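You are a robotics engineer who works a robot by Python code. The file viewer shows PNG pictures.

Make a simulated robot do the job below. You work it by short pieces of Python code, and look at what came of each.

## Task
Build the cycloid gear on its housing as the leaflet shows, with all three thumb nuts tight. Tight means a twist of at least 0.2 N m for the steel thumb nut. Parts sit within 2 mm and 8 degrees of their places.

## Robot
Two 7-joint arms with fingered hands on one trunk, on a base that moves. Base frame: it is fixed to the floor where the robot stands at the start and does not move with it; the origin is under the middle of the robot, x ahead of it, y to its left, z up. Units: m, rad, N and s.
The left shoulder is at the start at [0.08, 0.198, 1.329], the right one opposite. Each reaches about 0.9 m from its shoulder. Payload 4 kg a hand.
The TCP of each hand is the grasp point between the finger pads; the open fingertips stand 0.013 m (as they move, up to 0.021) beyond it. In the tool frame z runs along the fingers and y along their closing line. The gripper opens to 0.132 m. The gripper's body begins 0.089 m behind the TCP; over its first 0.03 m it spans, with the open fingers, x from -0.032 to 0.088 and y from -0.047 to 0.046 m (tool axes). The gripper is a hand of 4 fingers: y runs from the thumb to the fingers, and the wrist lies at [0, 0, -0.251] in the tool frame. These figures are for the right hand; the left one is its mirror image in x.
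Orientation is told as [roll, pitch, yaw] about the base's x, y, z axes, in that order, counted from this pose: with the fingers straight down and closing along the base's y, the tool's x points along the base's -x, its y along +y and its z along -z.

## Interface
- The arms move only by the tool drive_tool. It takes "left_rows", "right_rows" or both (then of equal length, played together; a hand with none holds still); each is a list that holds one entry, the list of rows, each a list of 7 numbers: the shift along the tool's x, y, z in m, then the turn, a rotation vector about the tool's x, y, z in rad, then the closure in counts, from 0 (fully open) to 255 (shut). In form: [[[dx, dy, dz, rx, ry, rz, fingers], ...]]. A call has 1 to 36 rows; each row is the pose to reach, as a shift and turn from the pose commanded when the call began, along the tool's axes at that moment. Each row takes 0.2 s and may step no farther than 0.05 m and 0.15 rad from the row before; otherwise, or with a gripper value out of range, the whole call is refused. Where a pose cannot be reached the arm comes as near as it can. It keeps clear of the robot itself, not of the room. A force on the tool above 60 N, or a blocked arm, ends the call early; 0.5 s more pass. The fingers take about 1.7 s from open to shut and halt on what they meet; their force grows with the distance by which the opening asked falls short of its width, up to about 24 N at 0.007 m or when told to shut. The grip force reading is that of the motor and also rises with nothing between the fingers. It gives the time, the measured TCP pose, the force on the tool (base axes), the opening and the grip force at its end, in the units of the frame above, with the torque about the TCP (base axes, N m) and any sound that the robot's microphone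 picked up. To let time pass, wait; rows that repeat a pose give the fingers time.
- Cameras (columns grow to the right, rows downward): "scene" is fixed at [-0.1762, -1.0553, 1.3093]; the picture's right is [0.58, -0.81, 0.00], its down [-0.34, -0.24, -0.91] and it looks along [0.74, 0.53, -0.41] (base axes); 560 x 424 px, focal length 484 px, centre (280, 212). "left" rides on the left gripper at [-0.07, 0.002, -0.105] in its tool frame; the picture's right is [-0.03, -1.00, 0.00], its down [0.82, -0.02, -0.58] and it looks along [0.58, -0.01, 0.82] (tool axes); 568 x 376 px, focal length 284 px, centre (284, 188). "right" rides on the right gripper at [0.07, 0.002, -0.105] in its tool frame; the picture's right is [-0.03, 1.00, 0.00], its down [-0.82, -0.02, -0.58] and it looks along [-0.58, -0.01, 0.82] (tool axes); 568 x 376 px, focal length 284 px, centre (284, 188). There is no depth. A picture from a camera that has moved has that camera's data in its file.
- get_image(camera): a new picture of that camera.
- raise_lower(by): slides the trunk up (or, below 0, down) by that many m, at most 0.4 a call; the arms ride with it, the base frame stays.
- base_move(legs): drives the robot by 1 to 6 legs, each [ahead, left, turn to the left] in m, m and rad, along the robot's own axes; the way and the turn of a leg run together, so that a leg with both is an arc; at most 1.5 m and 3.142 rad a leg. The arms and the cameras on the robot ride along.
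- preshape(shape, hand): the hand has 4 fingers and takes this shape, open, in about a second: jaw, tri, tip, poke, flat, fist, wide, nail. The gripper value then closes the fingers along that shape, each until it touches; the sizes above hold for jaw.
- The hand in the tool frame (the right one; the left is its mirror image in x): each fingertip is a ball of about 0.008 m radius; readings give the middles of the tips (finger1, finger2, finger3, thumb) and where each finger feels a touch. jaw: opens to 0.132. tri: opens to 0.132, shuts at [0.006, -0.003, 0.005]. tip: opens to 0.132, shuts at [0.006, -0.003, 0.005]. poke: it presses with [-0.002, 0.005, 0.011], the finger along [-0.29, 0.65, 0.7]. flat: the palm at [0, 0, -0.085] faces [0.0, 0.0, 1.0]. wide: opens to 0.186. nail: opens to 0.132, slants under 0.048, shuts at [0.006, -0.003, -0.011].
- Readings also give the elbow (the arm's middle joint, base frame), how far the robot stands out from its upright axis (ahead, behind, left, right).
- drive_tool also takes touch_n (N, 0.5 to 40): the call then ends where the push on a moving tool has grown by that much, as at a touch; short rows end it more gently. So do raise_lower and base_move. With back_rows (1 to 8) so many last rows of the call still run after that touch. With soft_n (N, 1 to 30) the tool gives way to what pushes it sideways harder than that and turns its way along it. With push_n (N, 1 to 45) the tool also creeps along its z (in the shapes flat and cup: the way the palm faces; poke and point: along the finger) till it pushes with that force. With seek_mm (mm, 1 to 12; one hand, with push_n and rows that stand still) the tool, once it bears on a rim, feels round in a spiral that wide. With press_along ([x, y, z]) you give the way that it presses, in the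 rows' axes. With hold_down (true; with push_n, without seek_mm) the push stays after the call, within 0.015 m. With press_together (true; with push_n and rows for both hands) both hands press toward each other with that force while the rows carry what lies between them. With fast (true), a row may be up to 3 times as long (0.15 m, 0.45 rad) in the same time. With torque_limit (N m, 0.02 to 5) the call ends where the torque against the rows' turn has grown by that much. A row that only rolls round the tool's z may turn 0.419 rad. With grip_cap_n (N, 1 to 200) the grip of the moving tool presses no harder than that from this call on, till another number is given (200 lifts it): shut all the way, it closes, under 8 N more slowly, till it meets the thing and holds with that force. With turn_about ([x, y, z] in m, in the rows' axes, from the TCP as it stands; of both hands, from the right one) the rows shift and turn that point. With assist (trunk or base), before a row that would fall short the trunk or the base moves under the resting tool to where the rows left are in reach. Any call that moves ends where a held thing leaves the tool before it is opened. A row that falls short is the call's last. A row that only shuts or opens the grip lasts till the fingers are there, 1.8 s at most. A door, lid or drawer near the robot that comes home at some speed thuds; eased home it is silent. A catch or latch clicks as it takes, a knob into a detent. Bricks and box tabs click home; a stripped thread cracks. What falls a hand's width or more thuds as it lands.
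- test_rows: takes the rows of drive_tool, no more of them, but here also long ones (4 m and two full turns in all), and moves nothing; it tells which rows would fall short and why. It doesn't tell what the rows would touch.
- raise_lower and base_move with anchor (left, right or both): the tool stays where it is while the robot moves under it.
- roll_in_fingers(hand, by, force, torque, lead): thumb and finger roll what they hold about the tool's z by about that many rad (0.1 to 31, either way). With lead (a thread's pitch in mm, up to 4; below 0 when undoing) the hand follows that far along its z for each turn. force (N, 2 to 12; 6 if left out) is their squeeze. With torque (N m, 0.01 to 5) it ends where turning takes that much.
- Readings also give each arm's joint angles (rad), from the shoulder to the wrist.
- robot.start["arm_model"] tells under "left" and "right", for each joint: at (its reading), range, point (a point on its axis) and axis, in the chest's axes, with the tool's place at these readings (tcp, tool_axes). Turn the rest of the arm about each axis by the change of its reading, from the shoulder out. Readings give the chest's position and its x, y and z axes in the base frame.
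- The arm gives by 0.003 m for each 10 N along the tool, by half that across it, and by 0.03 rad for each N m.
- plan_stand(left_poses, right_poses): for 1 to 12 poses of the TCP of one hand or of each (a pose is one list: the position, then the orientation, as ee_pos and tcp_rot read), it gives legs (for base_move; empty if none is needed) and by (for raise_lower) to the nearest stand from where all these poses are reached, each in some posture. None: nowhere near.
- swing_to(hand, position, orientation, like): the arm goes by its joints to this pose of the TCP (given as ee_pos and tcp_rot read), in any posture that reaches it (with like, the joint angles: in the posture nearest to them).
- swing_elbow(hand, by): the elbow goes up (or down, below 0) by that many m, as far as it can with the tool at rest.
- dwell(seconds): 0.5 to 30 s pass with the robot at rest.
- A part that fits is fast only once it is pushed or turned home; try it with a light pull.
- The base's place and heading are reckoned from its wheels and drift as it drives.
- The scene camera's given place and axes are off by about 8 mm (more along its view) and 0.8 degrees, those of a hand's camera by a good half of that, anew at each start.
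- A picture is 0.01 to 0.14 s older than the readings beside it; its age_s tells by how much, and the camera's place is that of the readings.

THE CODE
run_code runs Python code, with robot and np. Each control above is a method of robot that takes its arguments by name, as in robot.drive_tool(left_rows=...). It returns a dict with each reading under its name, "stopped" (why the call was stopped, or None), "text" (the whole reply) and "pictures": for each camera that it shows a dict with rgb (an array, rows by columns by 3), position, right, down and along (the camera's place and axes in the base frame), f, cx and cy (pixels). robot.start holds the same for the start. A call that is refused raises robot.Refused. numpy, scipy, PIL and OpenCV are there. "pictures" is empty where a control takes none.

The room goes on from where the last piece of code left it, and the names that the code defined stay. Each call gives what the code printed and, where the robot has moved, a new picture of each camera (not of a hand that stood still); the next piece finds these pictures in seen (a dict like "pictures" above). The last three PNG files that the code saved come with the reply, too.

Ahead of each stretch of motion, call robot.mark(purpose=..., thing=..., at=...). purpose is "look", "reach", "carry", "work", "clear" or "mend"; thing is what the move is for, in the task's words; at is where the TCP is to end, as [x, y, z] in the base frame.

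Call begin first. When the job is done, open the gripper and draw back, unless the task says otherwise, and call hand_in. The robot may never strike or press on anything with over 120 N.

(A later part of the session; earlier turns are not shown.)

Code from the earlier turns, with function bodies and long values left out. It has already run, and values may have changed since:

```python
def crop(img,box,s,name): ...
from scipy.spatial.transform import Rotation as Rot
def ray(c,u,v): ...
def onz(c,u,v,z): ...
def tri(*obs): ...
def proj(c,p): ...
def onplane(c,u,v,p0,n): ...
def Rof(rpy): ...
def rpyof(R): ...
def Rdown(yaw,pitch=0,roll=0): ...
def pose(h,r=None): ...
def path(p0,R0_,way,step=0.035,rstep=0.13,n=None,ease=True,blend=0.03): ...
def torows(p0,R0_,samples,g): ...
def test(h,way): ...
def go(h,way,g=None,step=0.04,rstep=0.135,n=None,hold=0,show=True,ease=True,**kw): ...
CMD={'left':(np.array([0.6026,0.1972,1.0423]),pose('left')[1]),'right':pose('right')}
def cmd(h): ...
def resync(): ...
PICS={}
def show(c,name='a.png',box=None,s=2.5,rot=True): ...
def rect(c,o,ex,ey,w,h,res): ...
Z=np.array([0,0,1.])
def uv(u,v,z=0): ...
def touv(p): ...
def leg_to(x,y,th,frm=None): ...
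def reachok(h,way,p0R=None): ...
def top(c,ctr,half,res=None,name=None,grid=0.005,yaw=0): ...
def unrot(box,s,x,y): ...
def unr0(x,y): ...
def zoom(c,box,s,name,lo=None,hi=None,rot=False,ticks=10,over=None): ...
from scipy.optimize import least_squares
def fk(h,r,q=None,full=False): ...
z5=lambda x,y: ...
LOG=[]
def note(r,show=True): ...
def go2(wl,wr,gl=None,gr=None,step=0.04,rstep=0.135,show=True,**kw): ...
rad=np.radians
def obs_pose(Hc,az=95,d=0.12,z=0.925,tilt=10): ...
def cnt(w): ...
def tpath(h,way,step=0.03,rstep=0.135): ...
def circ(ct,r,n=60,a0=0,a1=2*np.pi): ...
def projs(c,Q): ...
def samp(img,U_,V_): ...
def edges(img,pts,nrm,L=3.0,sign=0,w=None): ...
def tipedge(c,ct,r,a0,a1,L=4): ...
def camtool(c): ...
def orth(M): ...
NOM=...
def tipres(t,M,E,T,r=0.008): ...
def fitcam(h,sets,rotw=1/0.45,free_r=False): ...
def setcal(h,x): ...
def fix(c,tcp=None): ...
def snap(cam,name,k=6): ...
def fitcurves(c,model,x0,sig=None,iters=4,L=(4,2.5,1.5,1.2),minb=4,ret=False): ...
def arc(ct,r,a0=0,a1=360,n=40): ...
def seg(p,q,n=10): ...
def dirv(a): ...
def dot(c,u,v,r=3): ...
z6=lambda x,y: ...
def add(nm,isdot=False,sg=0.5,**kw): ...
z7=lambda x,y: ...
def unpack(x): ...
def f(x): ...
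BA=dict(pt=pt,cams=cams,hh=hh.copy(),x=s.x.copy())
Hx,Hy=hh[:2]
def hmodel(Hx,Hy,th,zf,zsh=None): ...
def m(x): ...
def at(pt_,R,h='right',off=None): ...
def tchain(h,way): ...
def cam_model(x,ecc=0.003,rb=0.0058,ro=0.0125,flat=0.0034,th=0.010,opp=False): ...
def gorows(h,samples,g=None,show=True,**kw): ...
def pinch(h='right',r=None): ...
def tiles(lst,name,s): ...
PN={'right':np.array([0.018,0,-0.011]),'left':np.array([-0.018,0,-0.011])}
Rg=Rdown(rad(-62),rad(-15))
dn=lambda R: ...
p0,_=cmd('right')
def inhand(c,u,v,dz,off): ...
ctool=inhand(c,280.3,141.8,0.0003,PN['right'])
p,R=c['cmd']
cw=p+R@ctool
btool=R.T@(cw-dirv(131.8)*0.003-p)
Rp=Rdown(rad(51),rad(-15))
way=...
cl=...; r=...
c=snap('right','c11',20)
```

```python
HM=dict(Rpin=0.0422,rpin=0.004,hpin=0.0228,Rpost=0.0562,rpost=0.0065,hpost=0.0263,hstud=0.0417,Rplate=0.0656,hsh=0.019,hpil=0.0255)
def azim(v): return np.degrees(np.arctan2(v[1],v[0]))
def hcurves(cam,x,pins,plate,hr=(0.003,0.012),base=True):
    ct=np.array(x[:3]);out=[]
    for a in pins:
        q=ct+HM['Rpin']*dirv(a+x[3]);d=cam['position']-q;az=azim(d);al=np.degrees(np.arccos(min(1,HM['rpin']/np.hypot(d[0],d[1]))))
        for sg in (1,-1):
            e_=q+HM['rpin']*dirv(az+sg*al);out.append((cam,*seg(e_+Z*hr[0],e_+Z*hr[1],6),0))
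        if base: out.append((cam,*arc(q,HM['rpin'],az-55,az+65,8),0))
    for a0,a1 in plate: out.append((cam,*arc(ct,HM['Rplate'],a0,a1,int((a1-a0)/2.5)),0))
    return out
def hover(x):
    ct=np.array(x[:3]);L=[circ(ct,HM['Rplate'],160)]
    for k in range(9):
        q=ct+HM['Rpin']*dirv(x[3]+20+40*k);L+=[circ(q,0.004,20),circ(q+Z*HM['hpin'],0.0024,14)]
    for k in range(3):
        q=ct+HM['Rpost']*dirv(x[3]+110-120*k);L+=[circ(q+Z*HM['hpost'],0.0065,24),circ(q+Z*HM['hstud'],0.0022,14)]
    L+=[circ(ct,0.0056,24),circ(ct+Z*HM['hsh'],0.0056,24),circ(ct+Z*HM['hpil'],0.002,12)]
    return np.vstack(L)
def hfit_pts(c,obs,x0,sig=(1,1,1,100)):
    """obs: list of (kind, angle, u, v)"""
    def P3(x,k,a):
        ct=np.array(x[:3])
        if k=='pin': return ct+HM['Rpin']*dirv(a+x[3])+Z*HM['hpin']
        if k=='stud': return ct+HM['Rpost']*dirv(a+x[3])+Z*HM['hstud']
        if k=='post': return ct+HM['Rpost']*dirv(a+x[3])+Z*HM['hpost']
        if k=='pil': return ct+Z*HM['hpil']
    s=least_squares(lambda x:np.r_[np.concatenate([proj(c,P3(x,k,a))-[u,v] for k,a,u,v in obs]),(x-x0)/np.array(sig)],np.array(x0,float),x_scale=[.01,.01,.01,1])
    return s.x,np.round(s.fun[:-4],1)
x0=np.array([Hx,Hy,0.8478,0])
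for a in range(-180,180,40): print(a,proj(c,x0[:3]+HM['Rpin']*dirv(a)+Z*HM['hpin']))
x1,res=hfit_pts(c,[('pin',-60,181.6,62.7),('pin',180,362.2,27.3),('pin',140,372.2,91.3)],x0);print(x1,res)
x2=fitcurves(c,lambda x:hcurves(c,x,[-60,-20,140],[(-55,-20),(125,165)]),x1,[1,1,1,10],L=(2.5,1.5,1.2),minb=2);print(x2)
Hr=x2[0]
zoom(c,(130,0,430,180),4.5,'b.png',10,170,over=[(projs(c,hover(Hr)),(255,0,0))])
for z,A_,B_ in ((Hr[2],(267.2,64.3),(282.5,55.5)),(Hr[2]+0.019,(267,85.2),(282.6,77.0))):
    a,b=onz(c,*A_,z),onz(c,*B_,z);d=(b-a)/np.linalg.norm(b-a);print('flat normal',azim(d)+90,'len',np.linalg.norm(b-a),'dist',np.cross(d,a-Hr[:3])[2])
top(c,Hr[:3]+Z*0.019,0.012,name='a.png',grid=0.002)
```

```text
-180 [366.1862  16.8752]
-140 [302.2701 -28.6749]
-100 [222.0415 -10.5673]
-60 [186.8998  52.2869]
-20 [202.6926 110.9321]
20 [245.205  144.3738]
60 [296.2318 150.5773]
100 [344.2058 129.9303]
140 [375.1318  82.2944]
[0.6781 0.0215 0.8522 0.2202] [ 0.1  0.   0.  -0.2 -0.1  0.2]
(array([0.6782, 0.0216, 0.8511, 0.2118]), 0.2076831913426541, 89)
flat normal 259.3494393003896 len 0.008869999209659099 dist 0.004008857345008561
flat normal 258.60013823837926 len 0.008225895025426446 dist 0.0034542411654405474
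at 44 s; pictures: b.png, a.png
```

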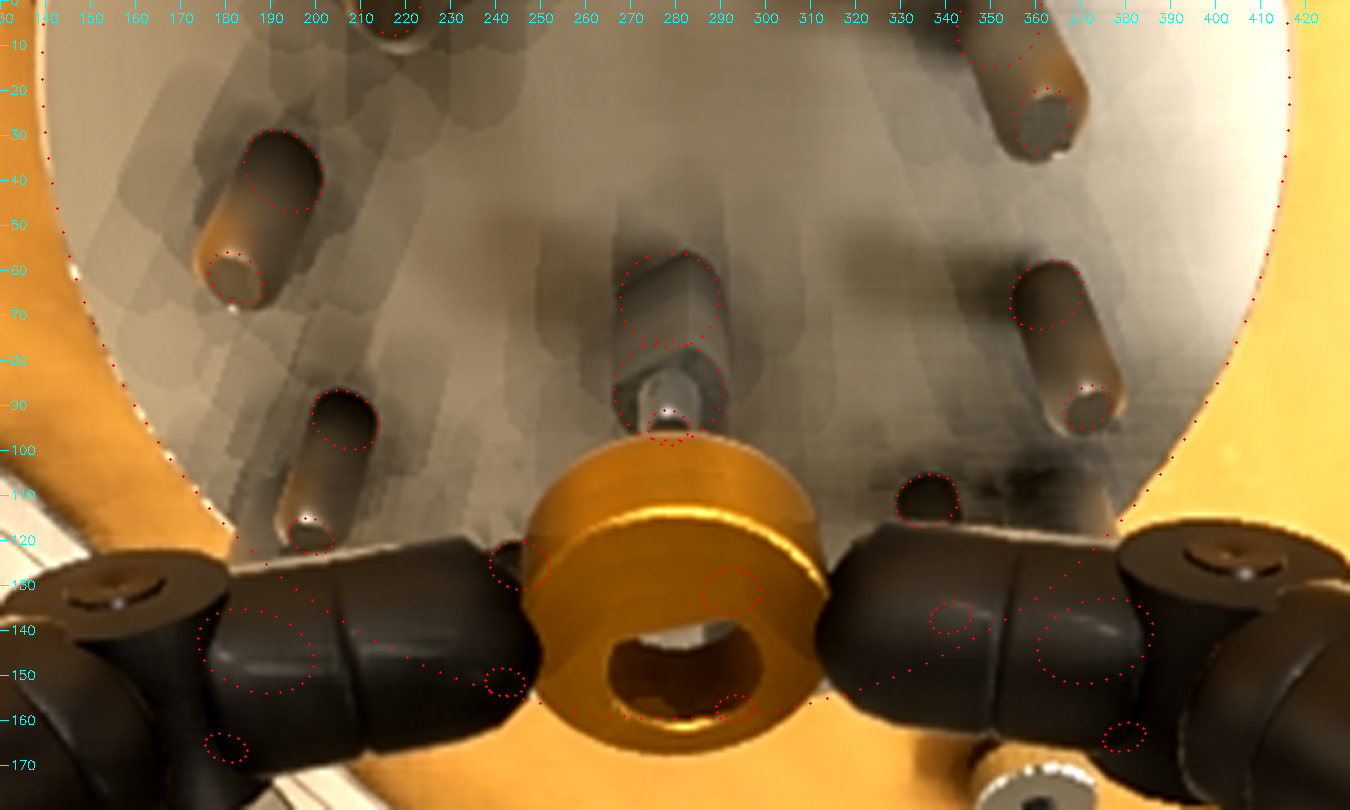

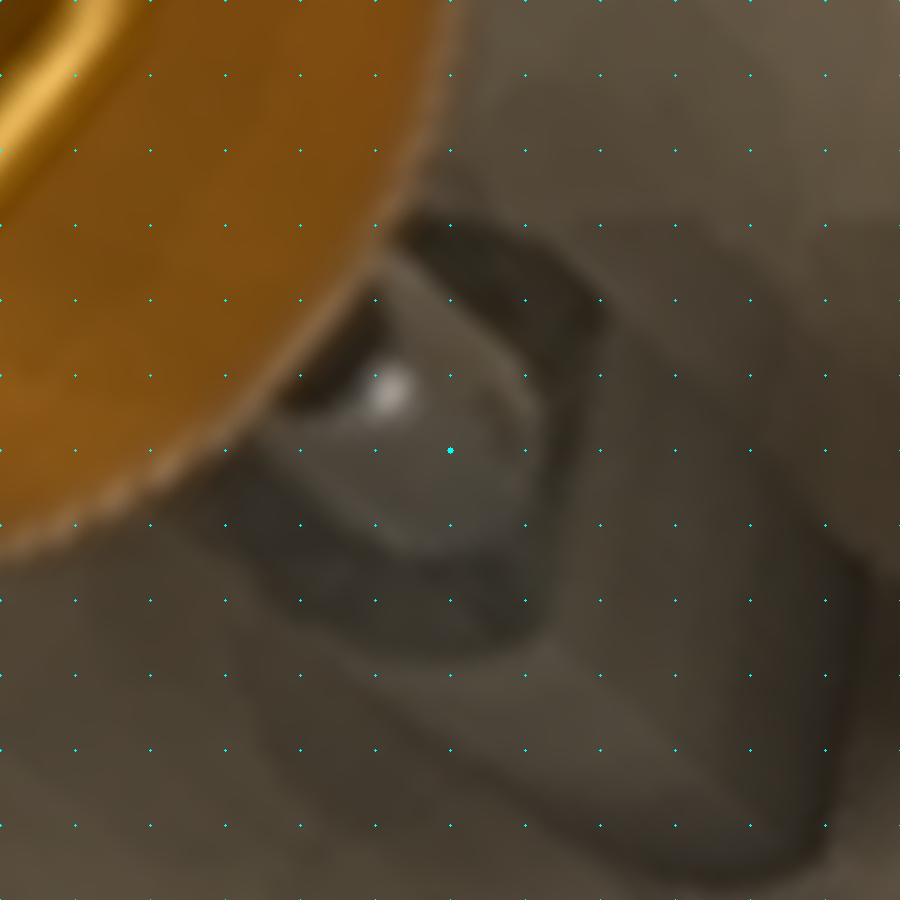

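```python
HM['hsh']=0.020;HM['hpil']=0.0265
p,R=c['cmd'];az=azim(R[:,0]);print('camera side',az)
def camcurves(c,x,az,ro=0.0125,th=0.010,w=None):
    ct=np.array(x[:3]);T=Rot.from_rotvec(dirv(az+90)*rad(x[3])).as_matrix();out=[]
    for Q,Tn in (arc([0,0,-th+0.0005],ro,az-65,az+68,30),arc([0,0,-0.0002],ro-0.0002,az+135,az+228,20)):
        out.append((c,ct+Q@T.T,Tn@T.T,0 if w is None else w))
    for sg in (1,-1):
        e_=ro*dirv(az+sg*79);Q,Tn=seg(e_-Z*0.009,e_-Z*0.005,5);out.append((c,ct+Q@T.T,Tn@T.T,0))
    return out
for nm in ('c10','c11'):
    cc=fix(PICS[nm]);p,R=cc['cmd'];az=azim(R[:,0]);x0=np.r_[p+R@ctool,0]
    for st in (0.01,5):
        x=fitcurves(cc,lambda x:camcurves(cc,x,az),x0,[1,1,1,st],L=(2.5,1.5,1.2),minb=3)
        d=x[0][:3]-(p+R@PN['right']);print(nm,'toward cam, closing, up',np.array([d@dirv(az),d@dirv(az+90),d[2]])*1000,'tilt',x[0][3],x[1:])
zoom(c,(230,85,330,180),11,'a.png',0,180,ticks=5,over=[(projs(c,cam_model([*x[0][:3],244.8],rb=0.0062,flat=0.0042)),(0,0,255))])
```

```text
camera side -129.00000000000003
c10 toward cam, closing, up [ 0.1911 -0.3684  0.891 ] tilt 5.501362403939816e-05 (0.22056144028918573, 60)
c10 toward cam, closing, up [ 0.057  -0.3116  0.0819] tilt 3.6295849527176958 (0.23269458783557265, 60)
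c11 toward cam, closing, up [ 0.7295 -0.4416  1.5799] tilt 7.544834807696959e-05 (0.32608372594247187, 60)
c11 toward cam, closing, up [ 0.3789 -0.3418  0.5514] tilt 3.8012733075519165 (0.21560911901370877, 60)
at 44 s; pictures: a.png
```

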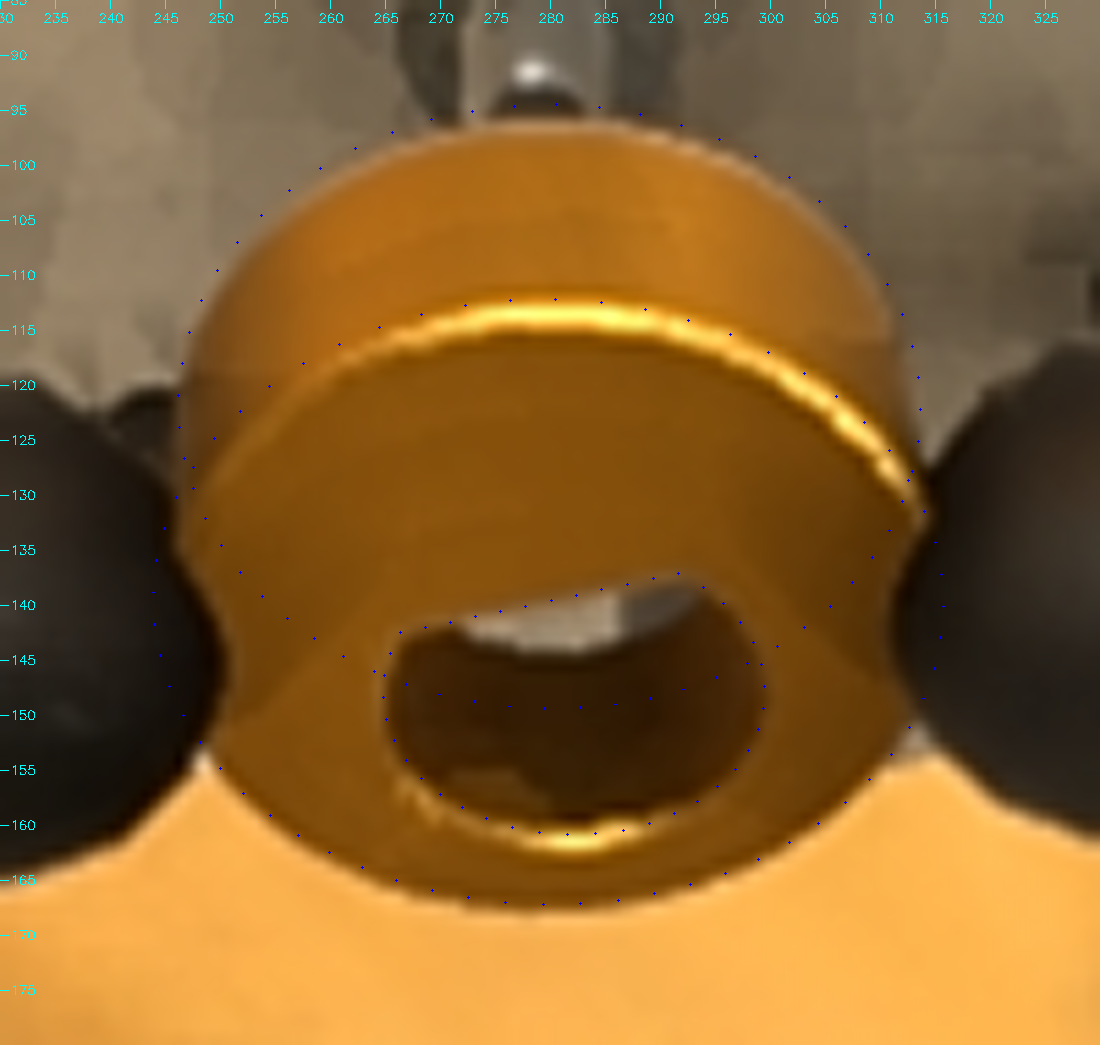

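```python
p,R=cmd('right');az=azim(R[:,0])
cw=p+R@PN['right']+dirv(az)*0.0001+dirv(az+90)*(-0.00035)+Z*0.0005
bb=R.T@(cw-dirv(244.8)*0.003-Z*0.010-p)   # bottom of the bore, tool frame
FL=Hr[3]-100
Rp=Rdown(rad(51+(FL+360-244.8)),rad(-15));print(np.degrees(rpyof(Rp)))
sh=Hr[:3]+Z*HM['hsh']
sm=path(p,R,[at(sh+Z*0.014,Rp,off=bb)],step=0.006,rstep=0.06)+[at(sh+Z*z,Rp,off=bb) for z in (0.010,0.007,0.0045,0.0028,0.0018)]
r=gorows('right',sm,g=255,touch_n=2.5)
c=snap('right','c12',12);cl=snap('left','l12',8)
zoom(c,(220,70,340,190),9,'a.png',0,170,ticks=5,over=[(projs(c,hover(Hr)[-60:]),(255,0,0))])
zoom(cl,(220,190,340,300),9,'b.png',10,170)
```

```text
[  0.     -15.      66.4118]
t 46.7 stopped None base [0.2119, -0.0581, -0.162]
  left [0.6677 0.1495 0.9225] [-0.002  0.172  1.659] F [-0.7, 0.9, -0.2] T [0.01, 0.0, -0.01] w 0.1319 g 0.1
  right [0.6848 0.0369 0.8761] [-0.004 -0.263  1.163] F [-0.3, 0.2, -0.3] T [0.01, 0.02, -0.02] w 0.0106 g 2.3
at 47 s; pictures: scene, right, a.png, b.png
```

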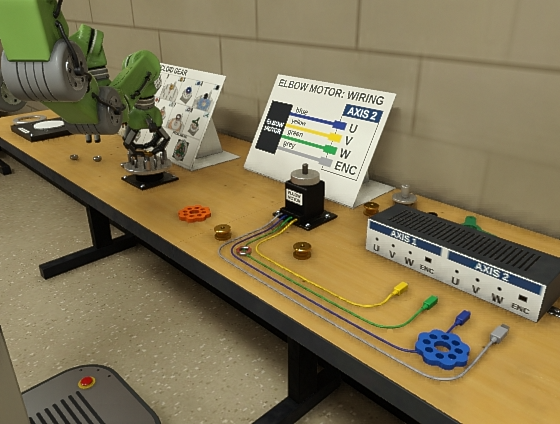

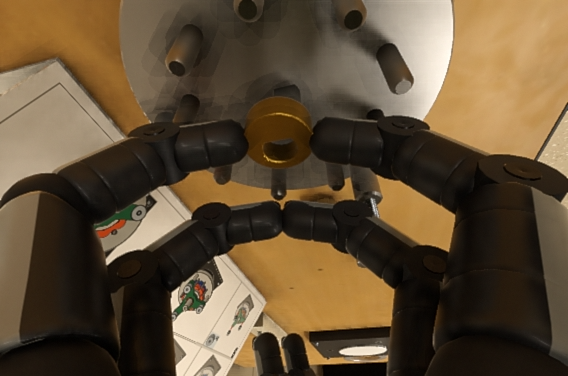

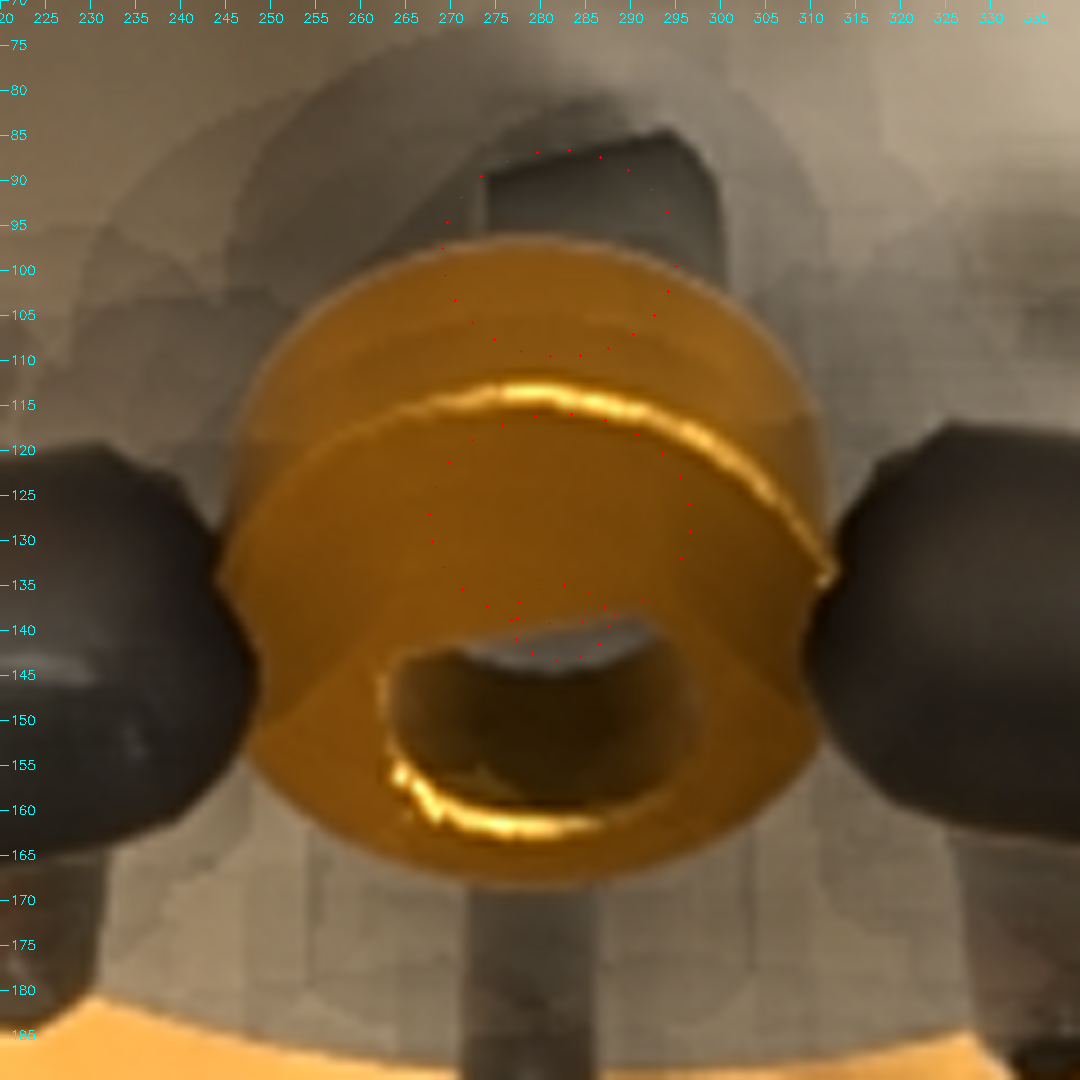

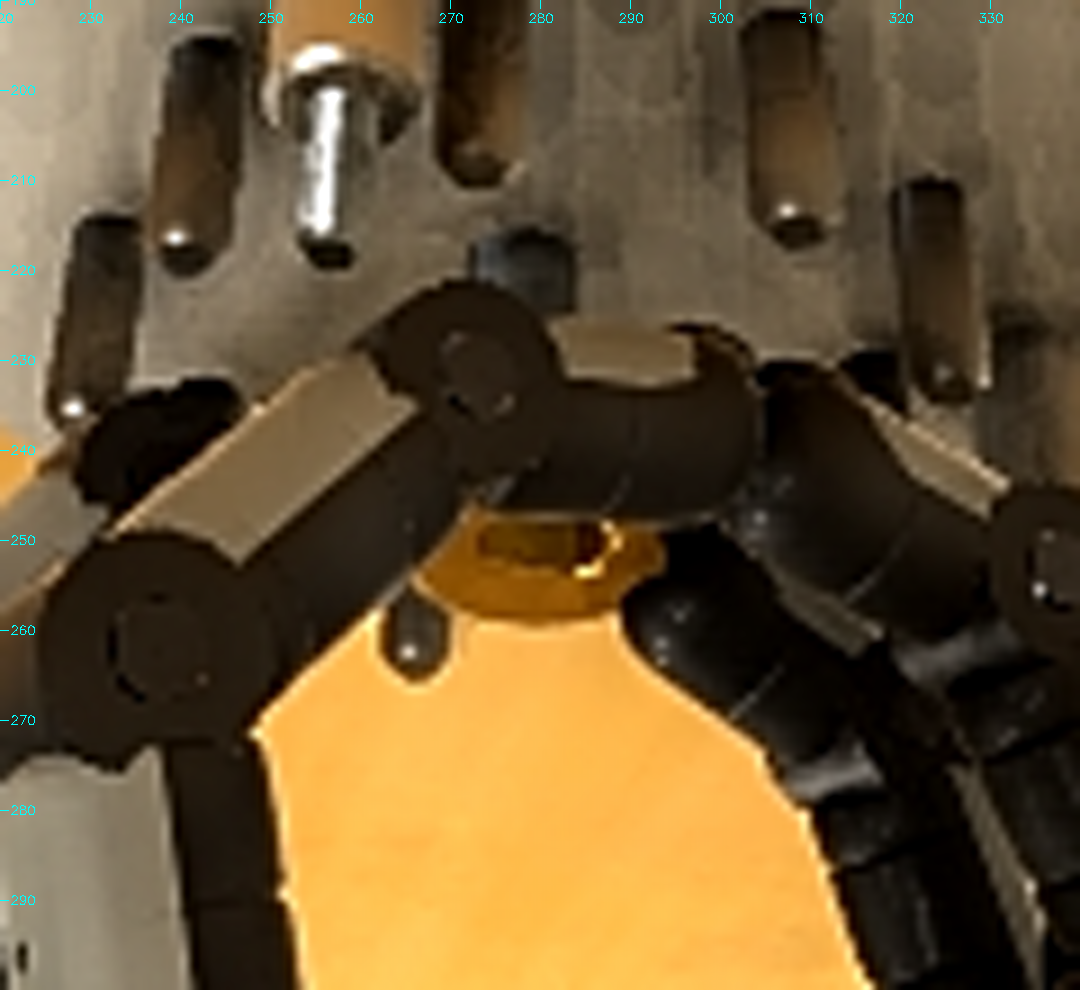

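```python
for a in range(-180,180,40): print(a,proj(c,Hr[:3]+HM['Rpin']*dirv(a)+Z*HM['hpin']))
x1,res=hfit_pts(c,[('pin',-60,177,68),('pin',-100,246.5,10),('pin',-140,352.5,20),('pin',180,404,88)],Hr);print(x1,res)
x2=fitcurves(c,lambda x:hcurves(c,x,[-60,180],[(-70,-25),(150,195)])+hcurves(c,x,[],[(45,95)]),x1,[1,1,1,10],L=(2.5,1.5,1.2),minb=2);print(x2)
H2=x2[0]
zoom(c,(110,0,470,210),3.8,'b.png',10,170,over=[(projs(c,hover(H2)),(255,0,0))])
p,R=c['cmd'];az=azim(R[:,0])
xx=fitcurves(c,lambda x:camcurves(c,x,az),np.r_[p+R@ctool,0],[1,1,1,2],L=(2.5,1.5,1.2),minb=3);print(xx)
d=xx[0][:3]-(p+R@PN['right']);print('cam in hand',np.array([d@dirv(az),d@dirv(az+90),d[2]])*1000)
bore=xx[0][:3]-dirv(FL)*0.003-Z*0.010-dirv(az)*0.010*rad(xx[0][3])
e_=H2[:3]+Z*0.02-bore;print('shaft-bore',e_*1000,e_@dirv(az),e_@dirv(az+90))
for nm in('c11','c12'): print(nm,'meas-cmd',(PICS[nm]['tcp'][0]-PICS[nm]['cmd'][0])*1000,Rot.from_matrix(PICS[nm]['tcp'][1]@PICS[nm]['cmd'][1].T).as_rotvec()*1000, 'camderived',(PICS[nm]['position']-PICS[nm]['tcp'][1]@NOM['right'][0]-PICS[nm]['cmd'][0])*1000)
for r_ in LOG[-2:]: print('fk',fk('right',r_)[0],r_['right_ee_pos'],r_['right_joint angles'])
```

```text
-180 [397.4817  89.8379]
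-140 [346.1216  23.0835]
-100 [240.5897  13.2372]
-60 [171.2722  72.2659]
-20 [173.9837 140.6755]
20 [217.5869 184.2516]
60 [275.2185 200.0934]
100 [333.847  190.2439]
140 [382.0955 153.4546]
[ 0.6764  0.0216  0.8508 -0.2113] [-0.6  1.   0.8 -0.5  0.5 -0.1 -0.9 -0.4]
(array([ 0.6763,  0.0215,  0.8496, -0.3328]), 0.37924231421091004, 83)
(array([0.6783, 0.0184, 0.8824, 7.0488]), 0.3094334071005212, 60)
cam in hand [ 0.0945  0.2299 -0.0204]
shaft-bore [-2.9921 -0.9222 -2.7972] 0.0020424784034684213 -0.0023730822109577937
c11 meas-cmd [-2.5986 -0.4309 -2.4336] [ 2.9257  0.1144 -0.5982] camderived [-2.2525  1.5584 -2.2028]
c12 meas-cmd [-1.3902 -0.1885 -0.365 ] [-0.4377 -4.0216  2.8585] camderived [-1.0456  2.5023 -0.3174]
fk [0.6834 0.0358 0.9077] [0.6849, 0.0336, 0.9053] [-0.737, 0.086, 0.677, 1.141, 2.548, 2.028, 0.595]
fk [0.6835 0.039  0.8775] [0.6848, 0.0369, 0.8761] [-0.712, 0.127, 0.618, 1.066, 2.656, 1.943, 0.342]
at 47 s; pictures: b.png
```

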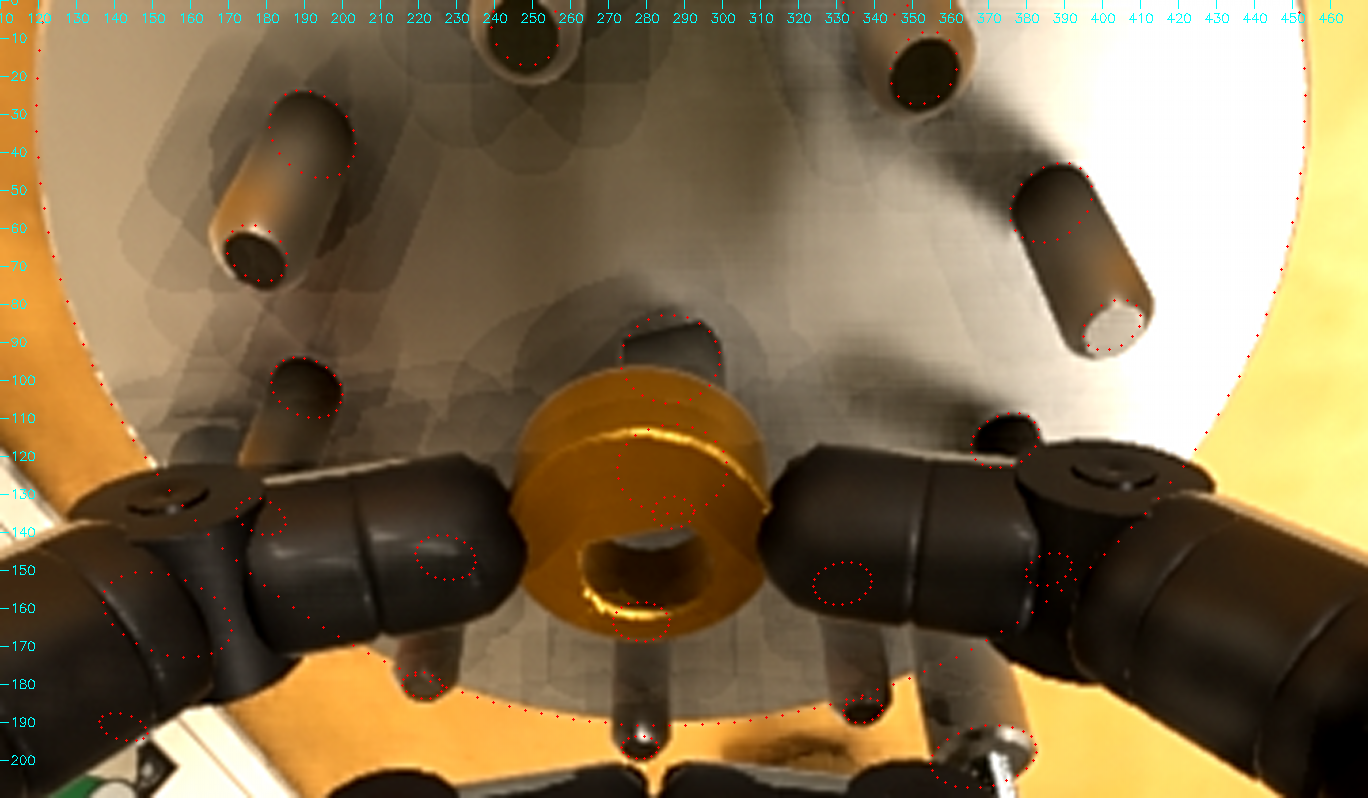

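```python
p,R=cmd('right')
cor=dirv(az)*0.0013+dirv(az+90)*(-0.0024)
Rq=Rot.from_rotvec([0,0,rad(-0.4)]).as_matrix()@R
b0=p+R@bb
gap=0.0028
sm=[at(b0+cor*0.6,Rq,off=bb),at(b0+cor,Rq,off=bb)]+[at(b0+cor-Z*z,Rq,off=bb) for z in np.arange(0.001,0.0081,0.001)]
r=gorows('right',sm,g=255,touch_n=2.0)
print(r.get('right_touch'),r['right_fingertips'])
c=snap('right','c13',12);cl=snap('left','l13',8)
zoom(c,(220,70,340,190),9,'a.png',0,170,ticks=5)
zoom(cl,(220,190,340,300),9,'b.png',10,170)
```

```text
t 48.9 stopped None base [0.2119, -0.0581, -0.162]
  left [0.6677 0.1496 0.9225] [-0.002  0.172  1.659] F [0.3, -0.2, -0.5] T [-0.03, 0.0, 0.04] w 0.1319 g 0.0
  right [0.6834 0.0376 0.8684] [-0.003 -0.26   1.153] F [0.0, 0.8, -0.1] T [0.01, 0.02, -0.04] w 0.0107 g 2.8
[[0.0181, 0.012, -0.0106], None, None, [0.0179, -0.013, -0.0114]] [[0.0177, 0.0183, -0.0106], [-0.0179, 0.0063, -0.0117], [-0.0177, -0.0055, -0.0111], [0.0182, -0.0185, -0.0101]]
at 49 s; pictures: scene, right, a.png, b.png
```

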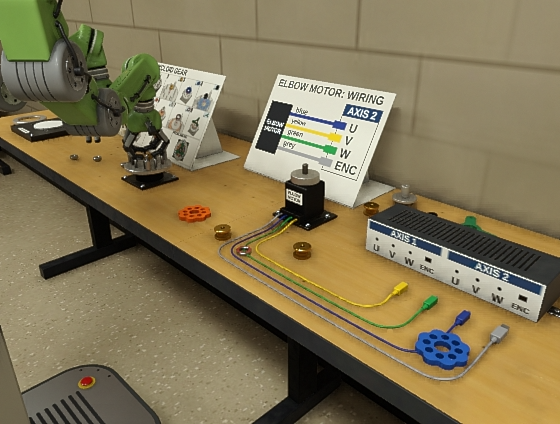

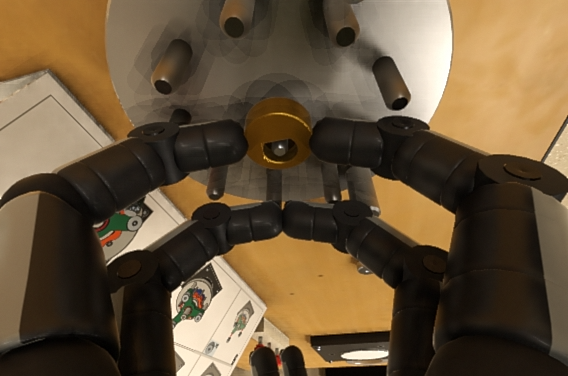

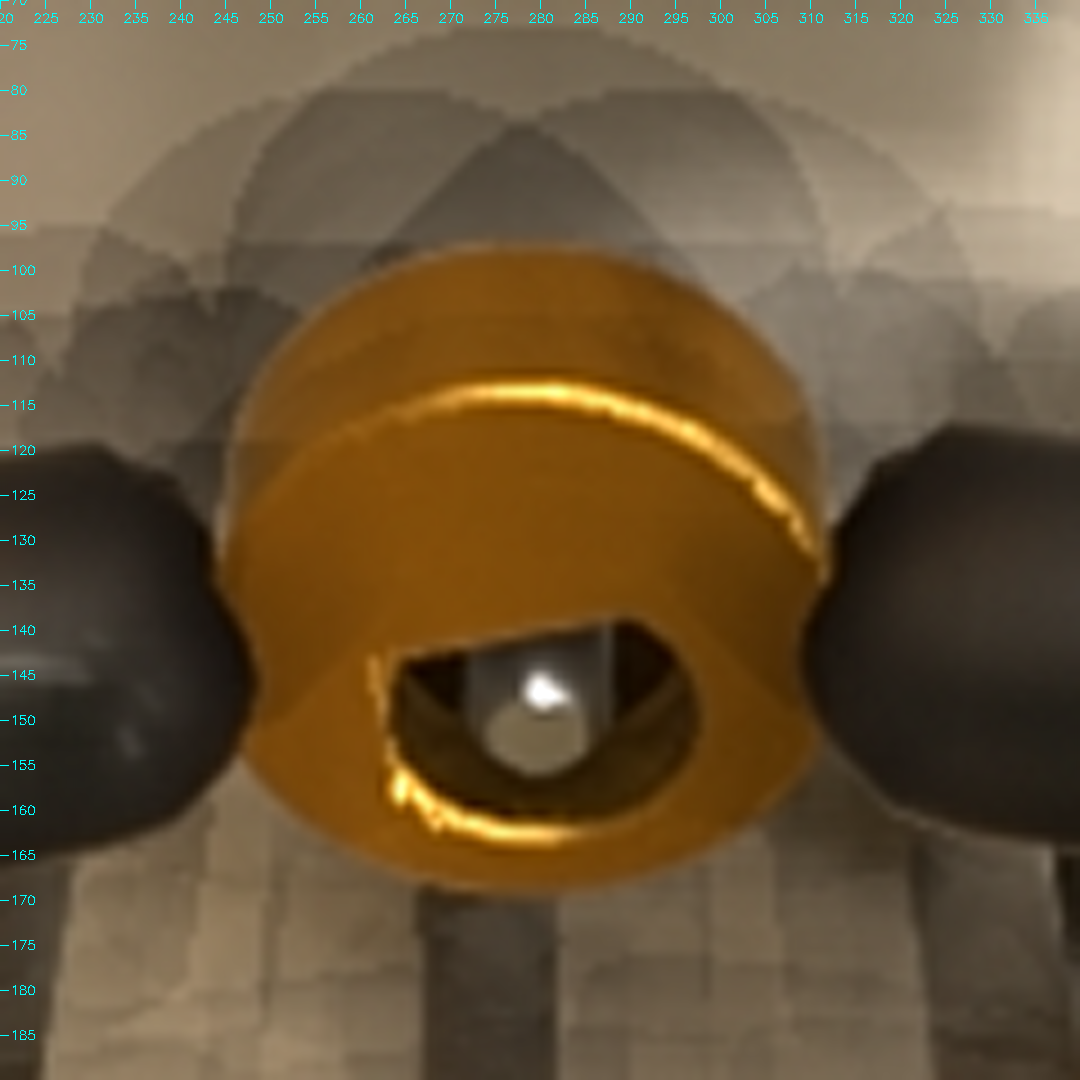

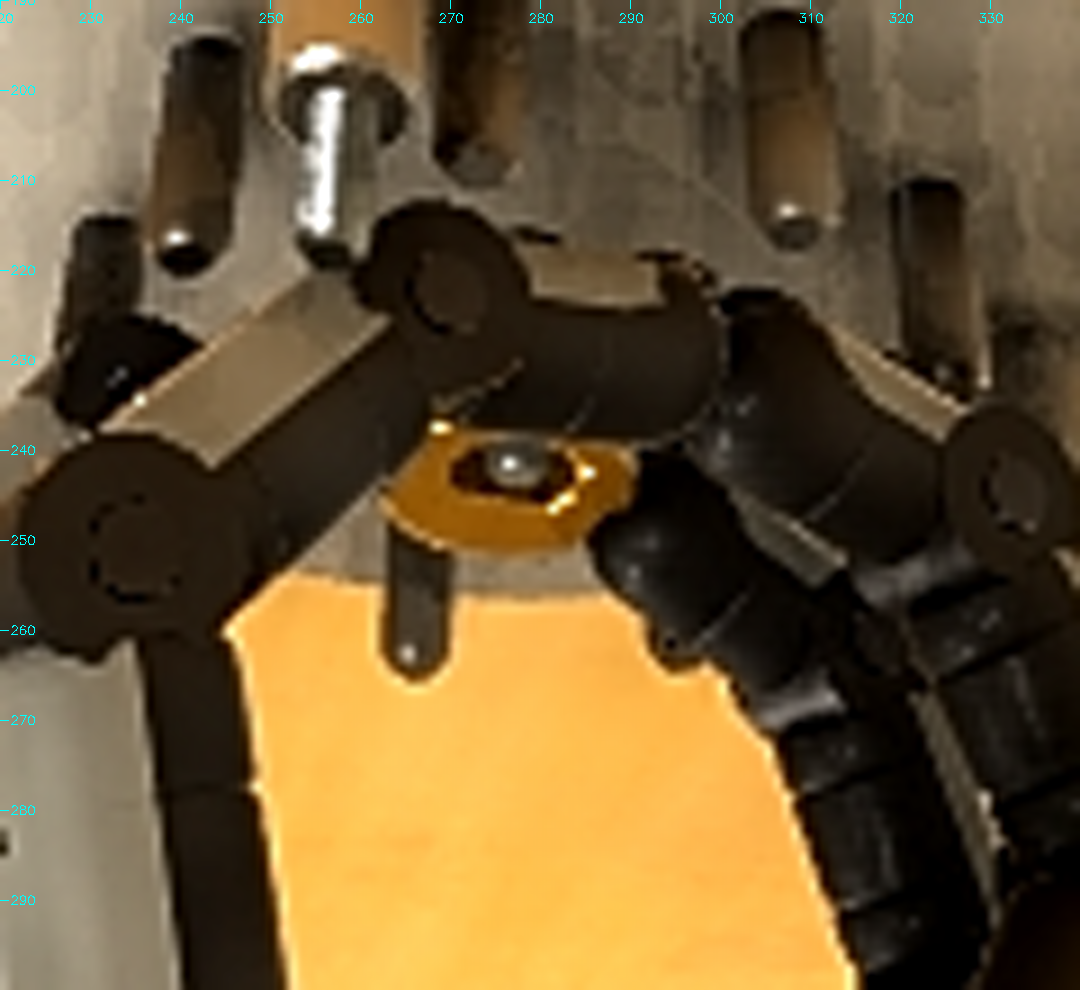

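```python
p,R=cmd('right')
robot.mark(purpose='clear',thing='brass cam',at=(p+Z*0.05).tolist())
r=gorows('right',[(p,R)]+[(p+Z*z,R) for z in (0.004,0.014,0.030,0.044,0.05)],g=cnt(0.029))
c=snap('right','c14',12);cl=snap('left','l14',8)
zoom(c,(130,0,430,180),4.5,'a.png',0,170)
zoom(cl,(200,150,360,300),7,'b.png',10,170)
```

```text
t 51.5 stopped None base [0.2119, -0.0581, -0.162]
  left [0.6678 0.1496 0.9225] [-0.002  0.172  1.659] F [-0.3, 0.6, 0.1] T [0.03, -0.02, 0.01] w 0.1319 g 0.1
  right [0.6827 0.0369 0.919 ] [-0.004 -0.262  1.155] F [-0.4, 0.9, -0.3] T [-0.01, 0.0, 0.0] w 0.0291 g 0.1
at 52 s; pictures: scene, right, a.png, b.png
```

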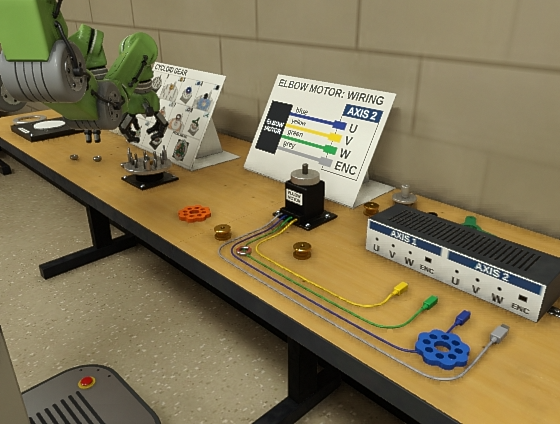

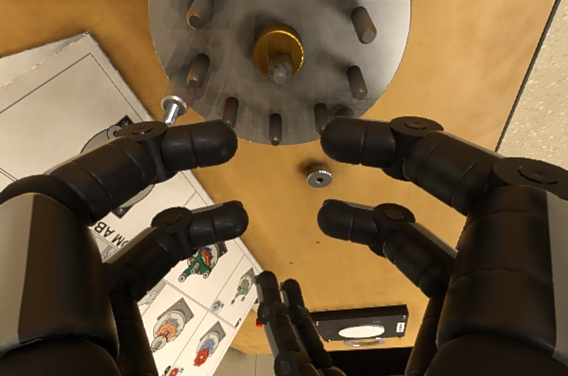

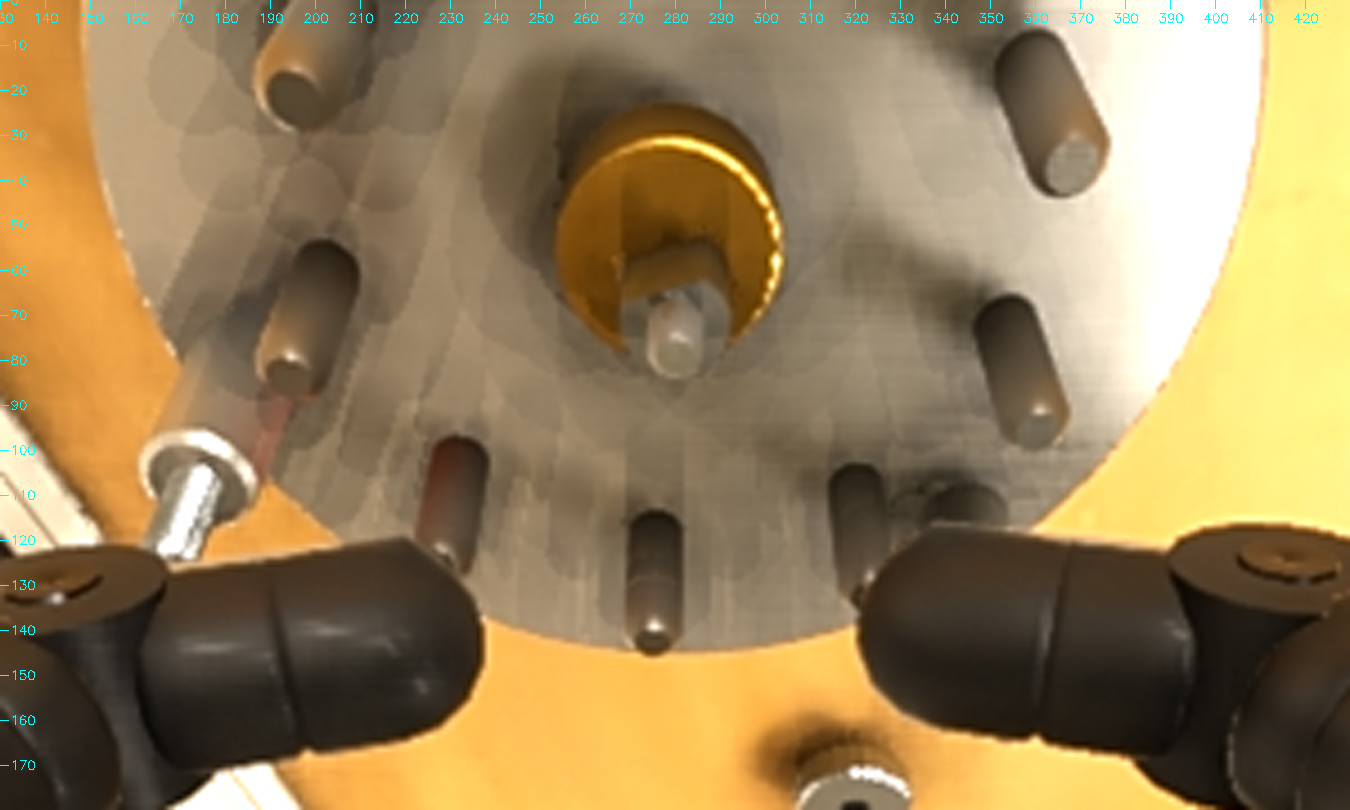

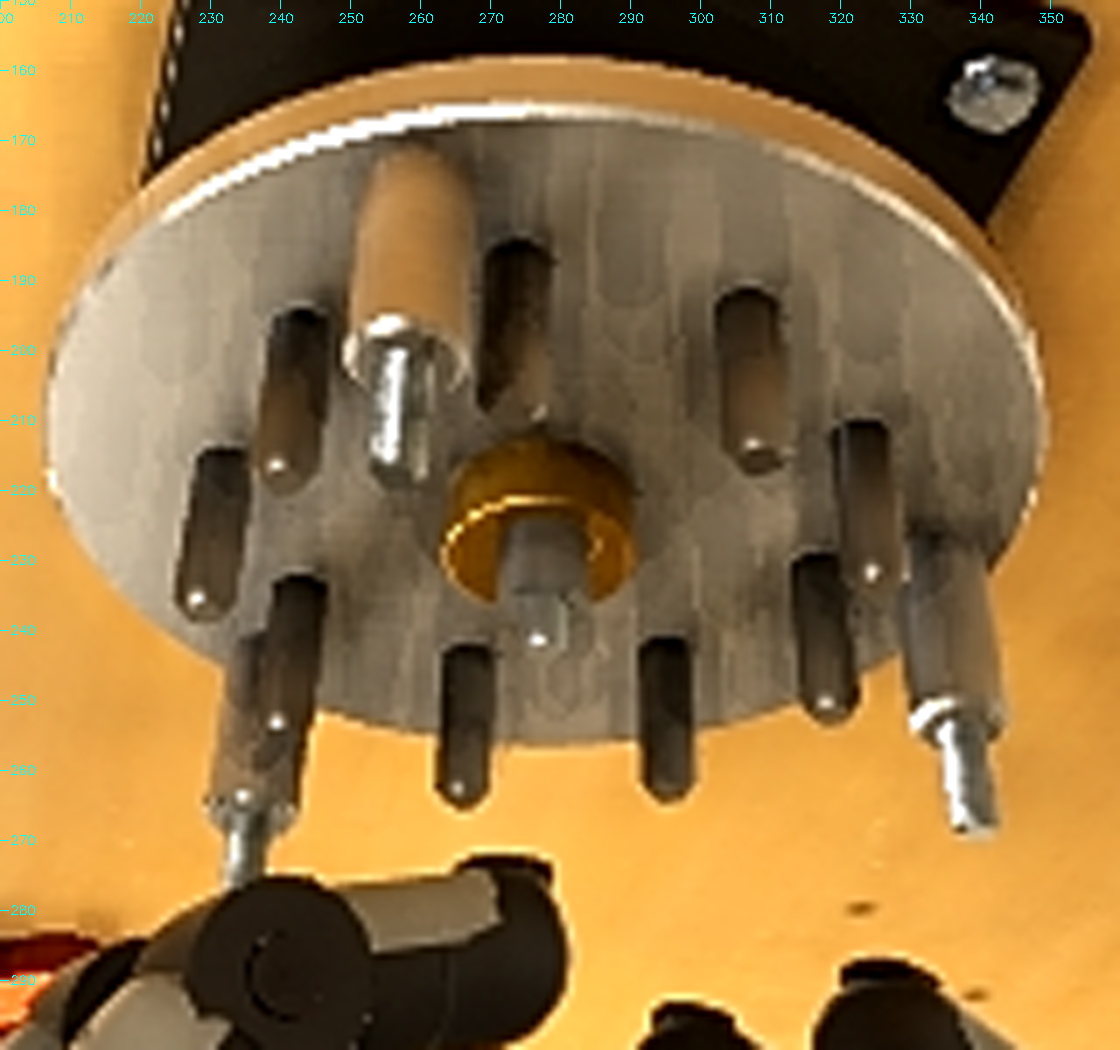

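```python
def cyc(Rr=0.0422,e_=0.003,rp=0.0042,n=480):
    t=np.linspace(0,2*np.pi,n,endpoint=False)
    X=Rr*np.cos(t)-e_*np.cos(9*t);Y=Rr*np.sin(t)-e_*np.sin(9*t)
    dX=-Rr*np.sin(t)+9*e_*np.sin(9*t);dY=Rr*np.cos(t)-9*e_*np.cos(9*t);L=np.hypot(dX,dY)
    return np.c_[X-rp*dY/L,Y+rp*dX/L,0*t],np.c_[dX/L,dY/L,0*t]   # valley at angle 0
def rz(a): return Rot.from_rotvec([0,0,rad(a)]).as_matrix()
DM=dict(Rr=0.0422,e=0.003,rp=0.0042,Rh=0.024,rh=0.006,rc=0.0127,th=0.010)
def disc_curves(c,x,D=None,outer=None,holes=range(8),centre=True,sg=0):
    D=D or DM;ct=np.array(x[:3]);M=rz(x[3]);out=[]
    if outer is not None:
        Q,T=cyc(D['Rr'],D['e'],D['rp'],240);Q=Q@M.T;T=T@M.T;N_=np.c_[T[:,1],-T[:,0],0*T[:,0]]
        k=outer;out.append((c,ct+Q[k],T[k],sg))
    for k in holes: out.append((c,*arc(ct+D['Rh']*dirv(x[3]+22.5+45*k),D['rh'],0,360,16),sg))
    if centre: out.append((c,*arc(ct,D['rc'],0,360,30),sg))
    return out
def disc_over(x,D=None,bottom=True):
    D=D or DM;ct=np.array(x[:3]);Q=cyc(D['Rr'],D['e'],D['rp'],200)[0]@rz(x[3]).T
    L=[ct+Q,circ(ct,D['rc'],40)]+[circ(ct+D['Rh']*dirv(x[3]+22.5+45*k),D['rh'],18) for k in range(8)]
    if bottom: L.append((ct+Q-Z*D['th'])[::2])
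    return np.vstack(L)
a1=BA['cams']['r1'];q=BA['pt']['or']
def m(x):
    D=dict(DM,Rr=x[4],e=x[5],rp=x[6],Rh=x[7],rh=x[8],rc=x[9])
    return disc_curves(a1,[x[0],x[1],q[2],x[3]],D,outer=np.arange(240))
x=fitcurves(a1,m,[q[0],q[1],0,7,0.0422,0.003,0.0042,0.024,0.006,0.0127],[1,1,1,100,1e-5,1,1,1,1,1],L=(3,2,1.5,1.2));print(x[0]*1000,x[1:])
x=x[0];D=dict(DM,Rr=x[4],e=x[5],rp=x[6],Rh=x[7],rh=x[8],rc=x[9]);OR=[x[0],x[1],q[2],x[3]]
zoom(a1,(325,0,440,115),9,'a.png',0,250,over=[(projs(a1,disc_over(OR,D)),(0,0,255))])
a2=BA['cams']['h1']
zoom(a2,(140,275,220,335),14,'b.png',0,250,over=[(projs(a2,disc_over(OR,D)),(0,255,255))])
```

```text
[ 576.7024 -256.404    -0.     7092.8103   42.2       2.6962    4.3698   23.5887    5.8917   12.5276] (0.10380719583581549, 398)
at 52 s; pictures: a.png, b.png
```

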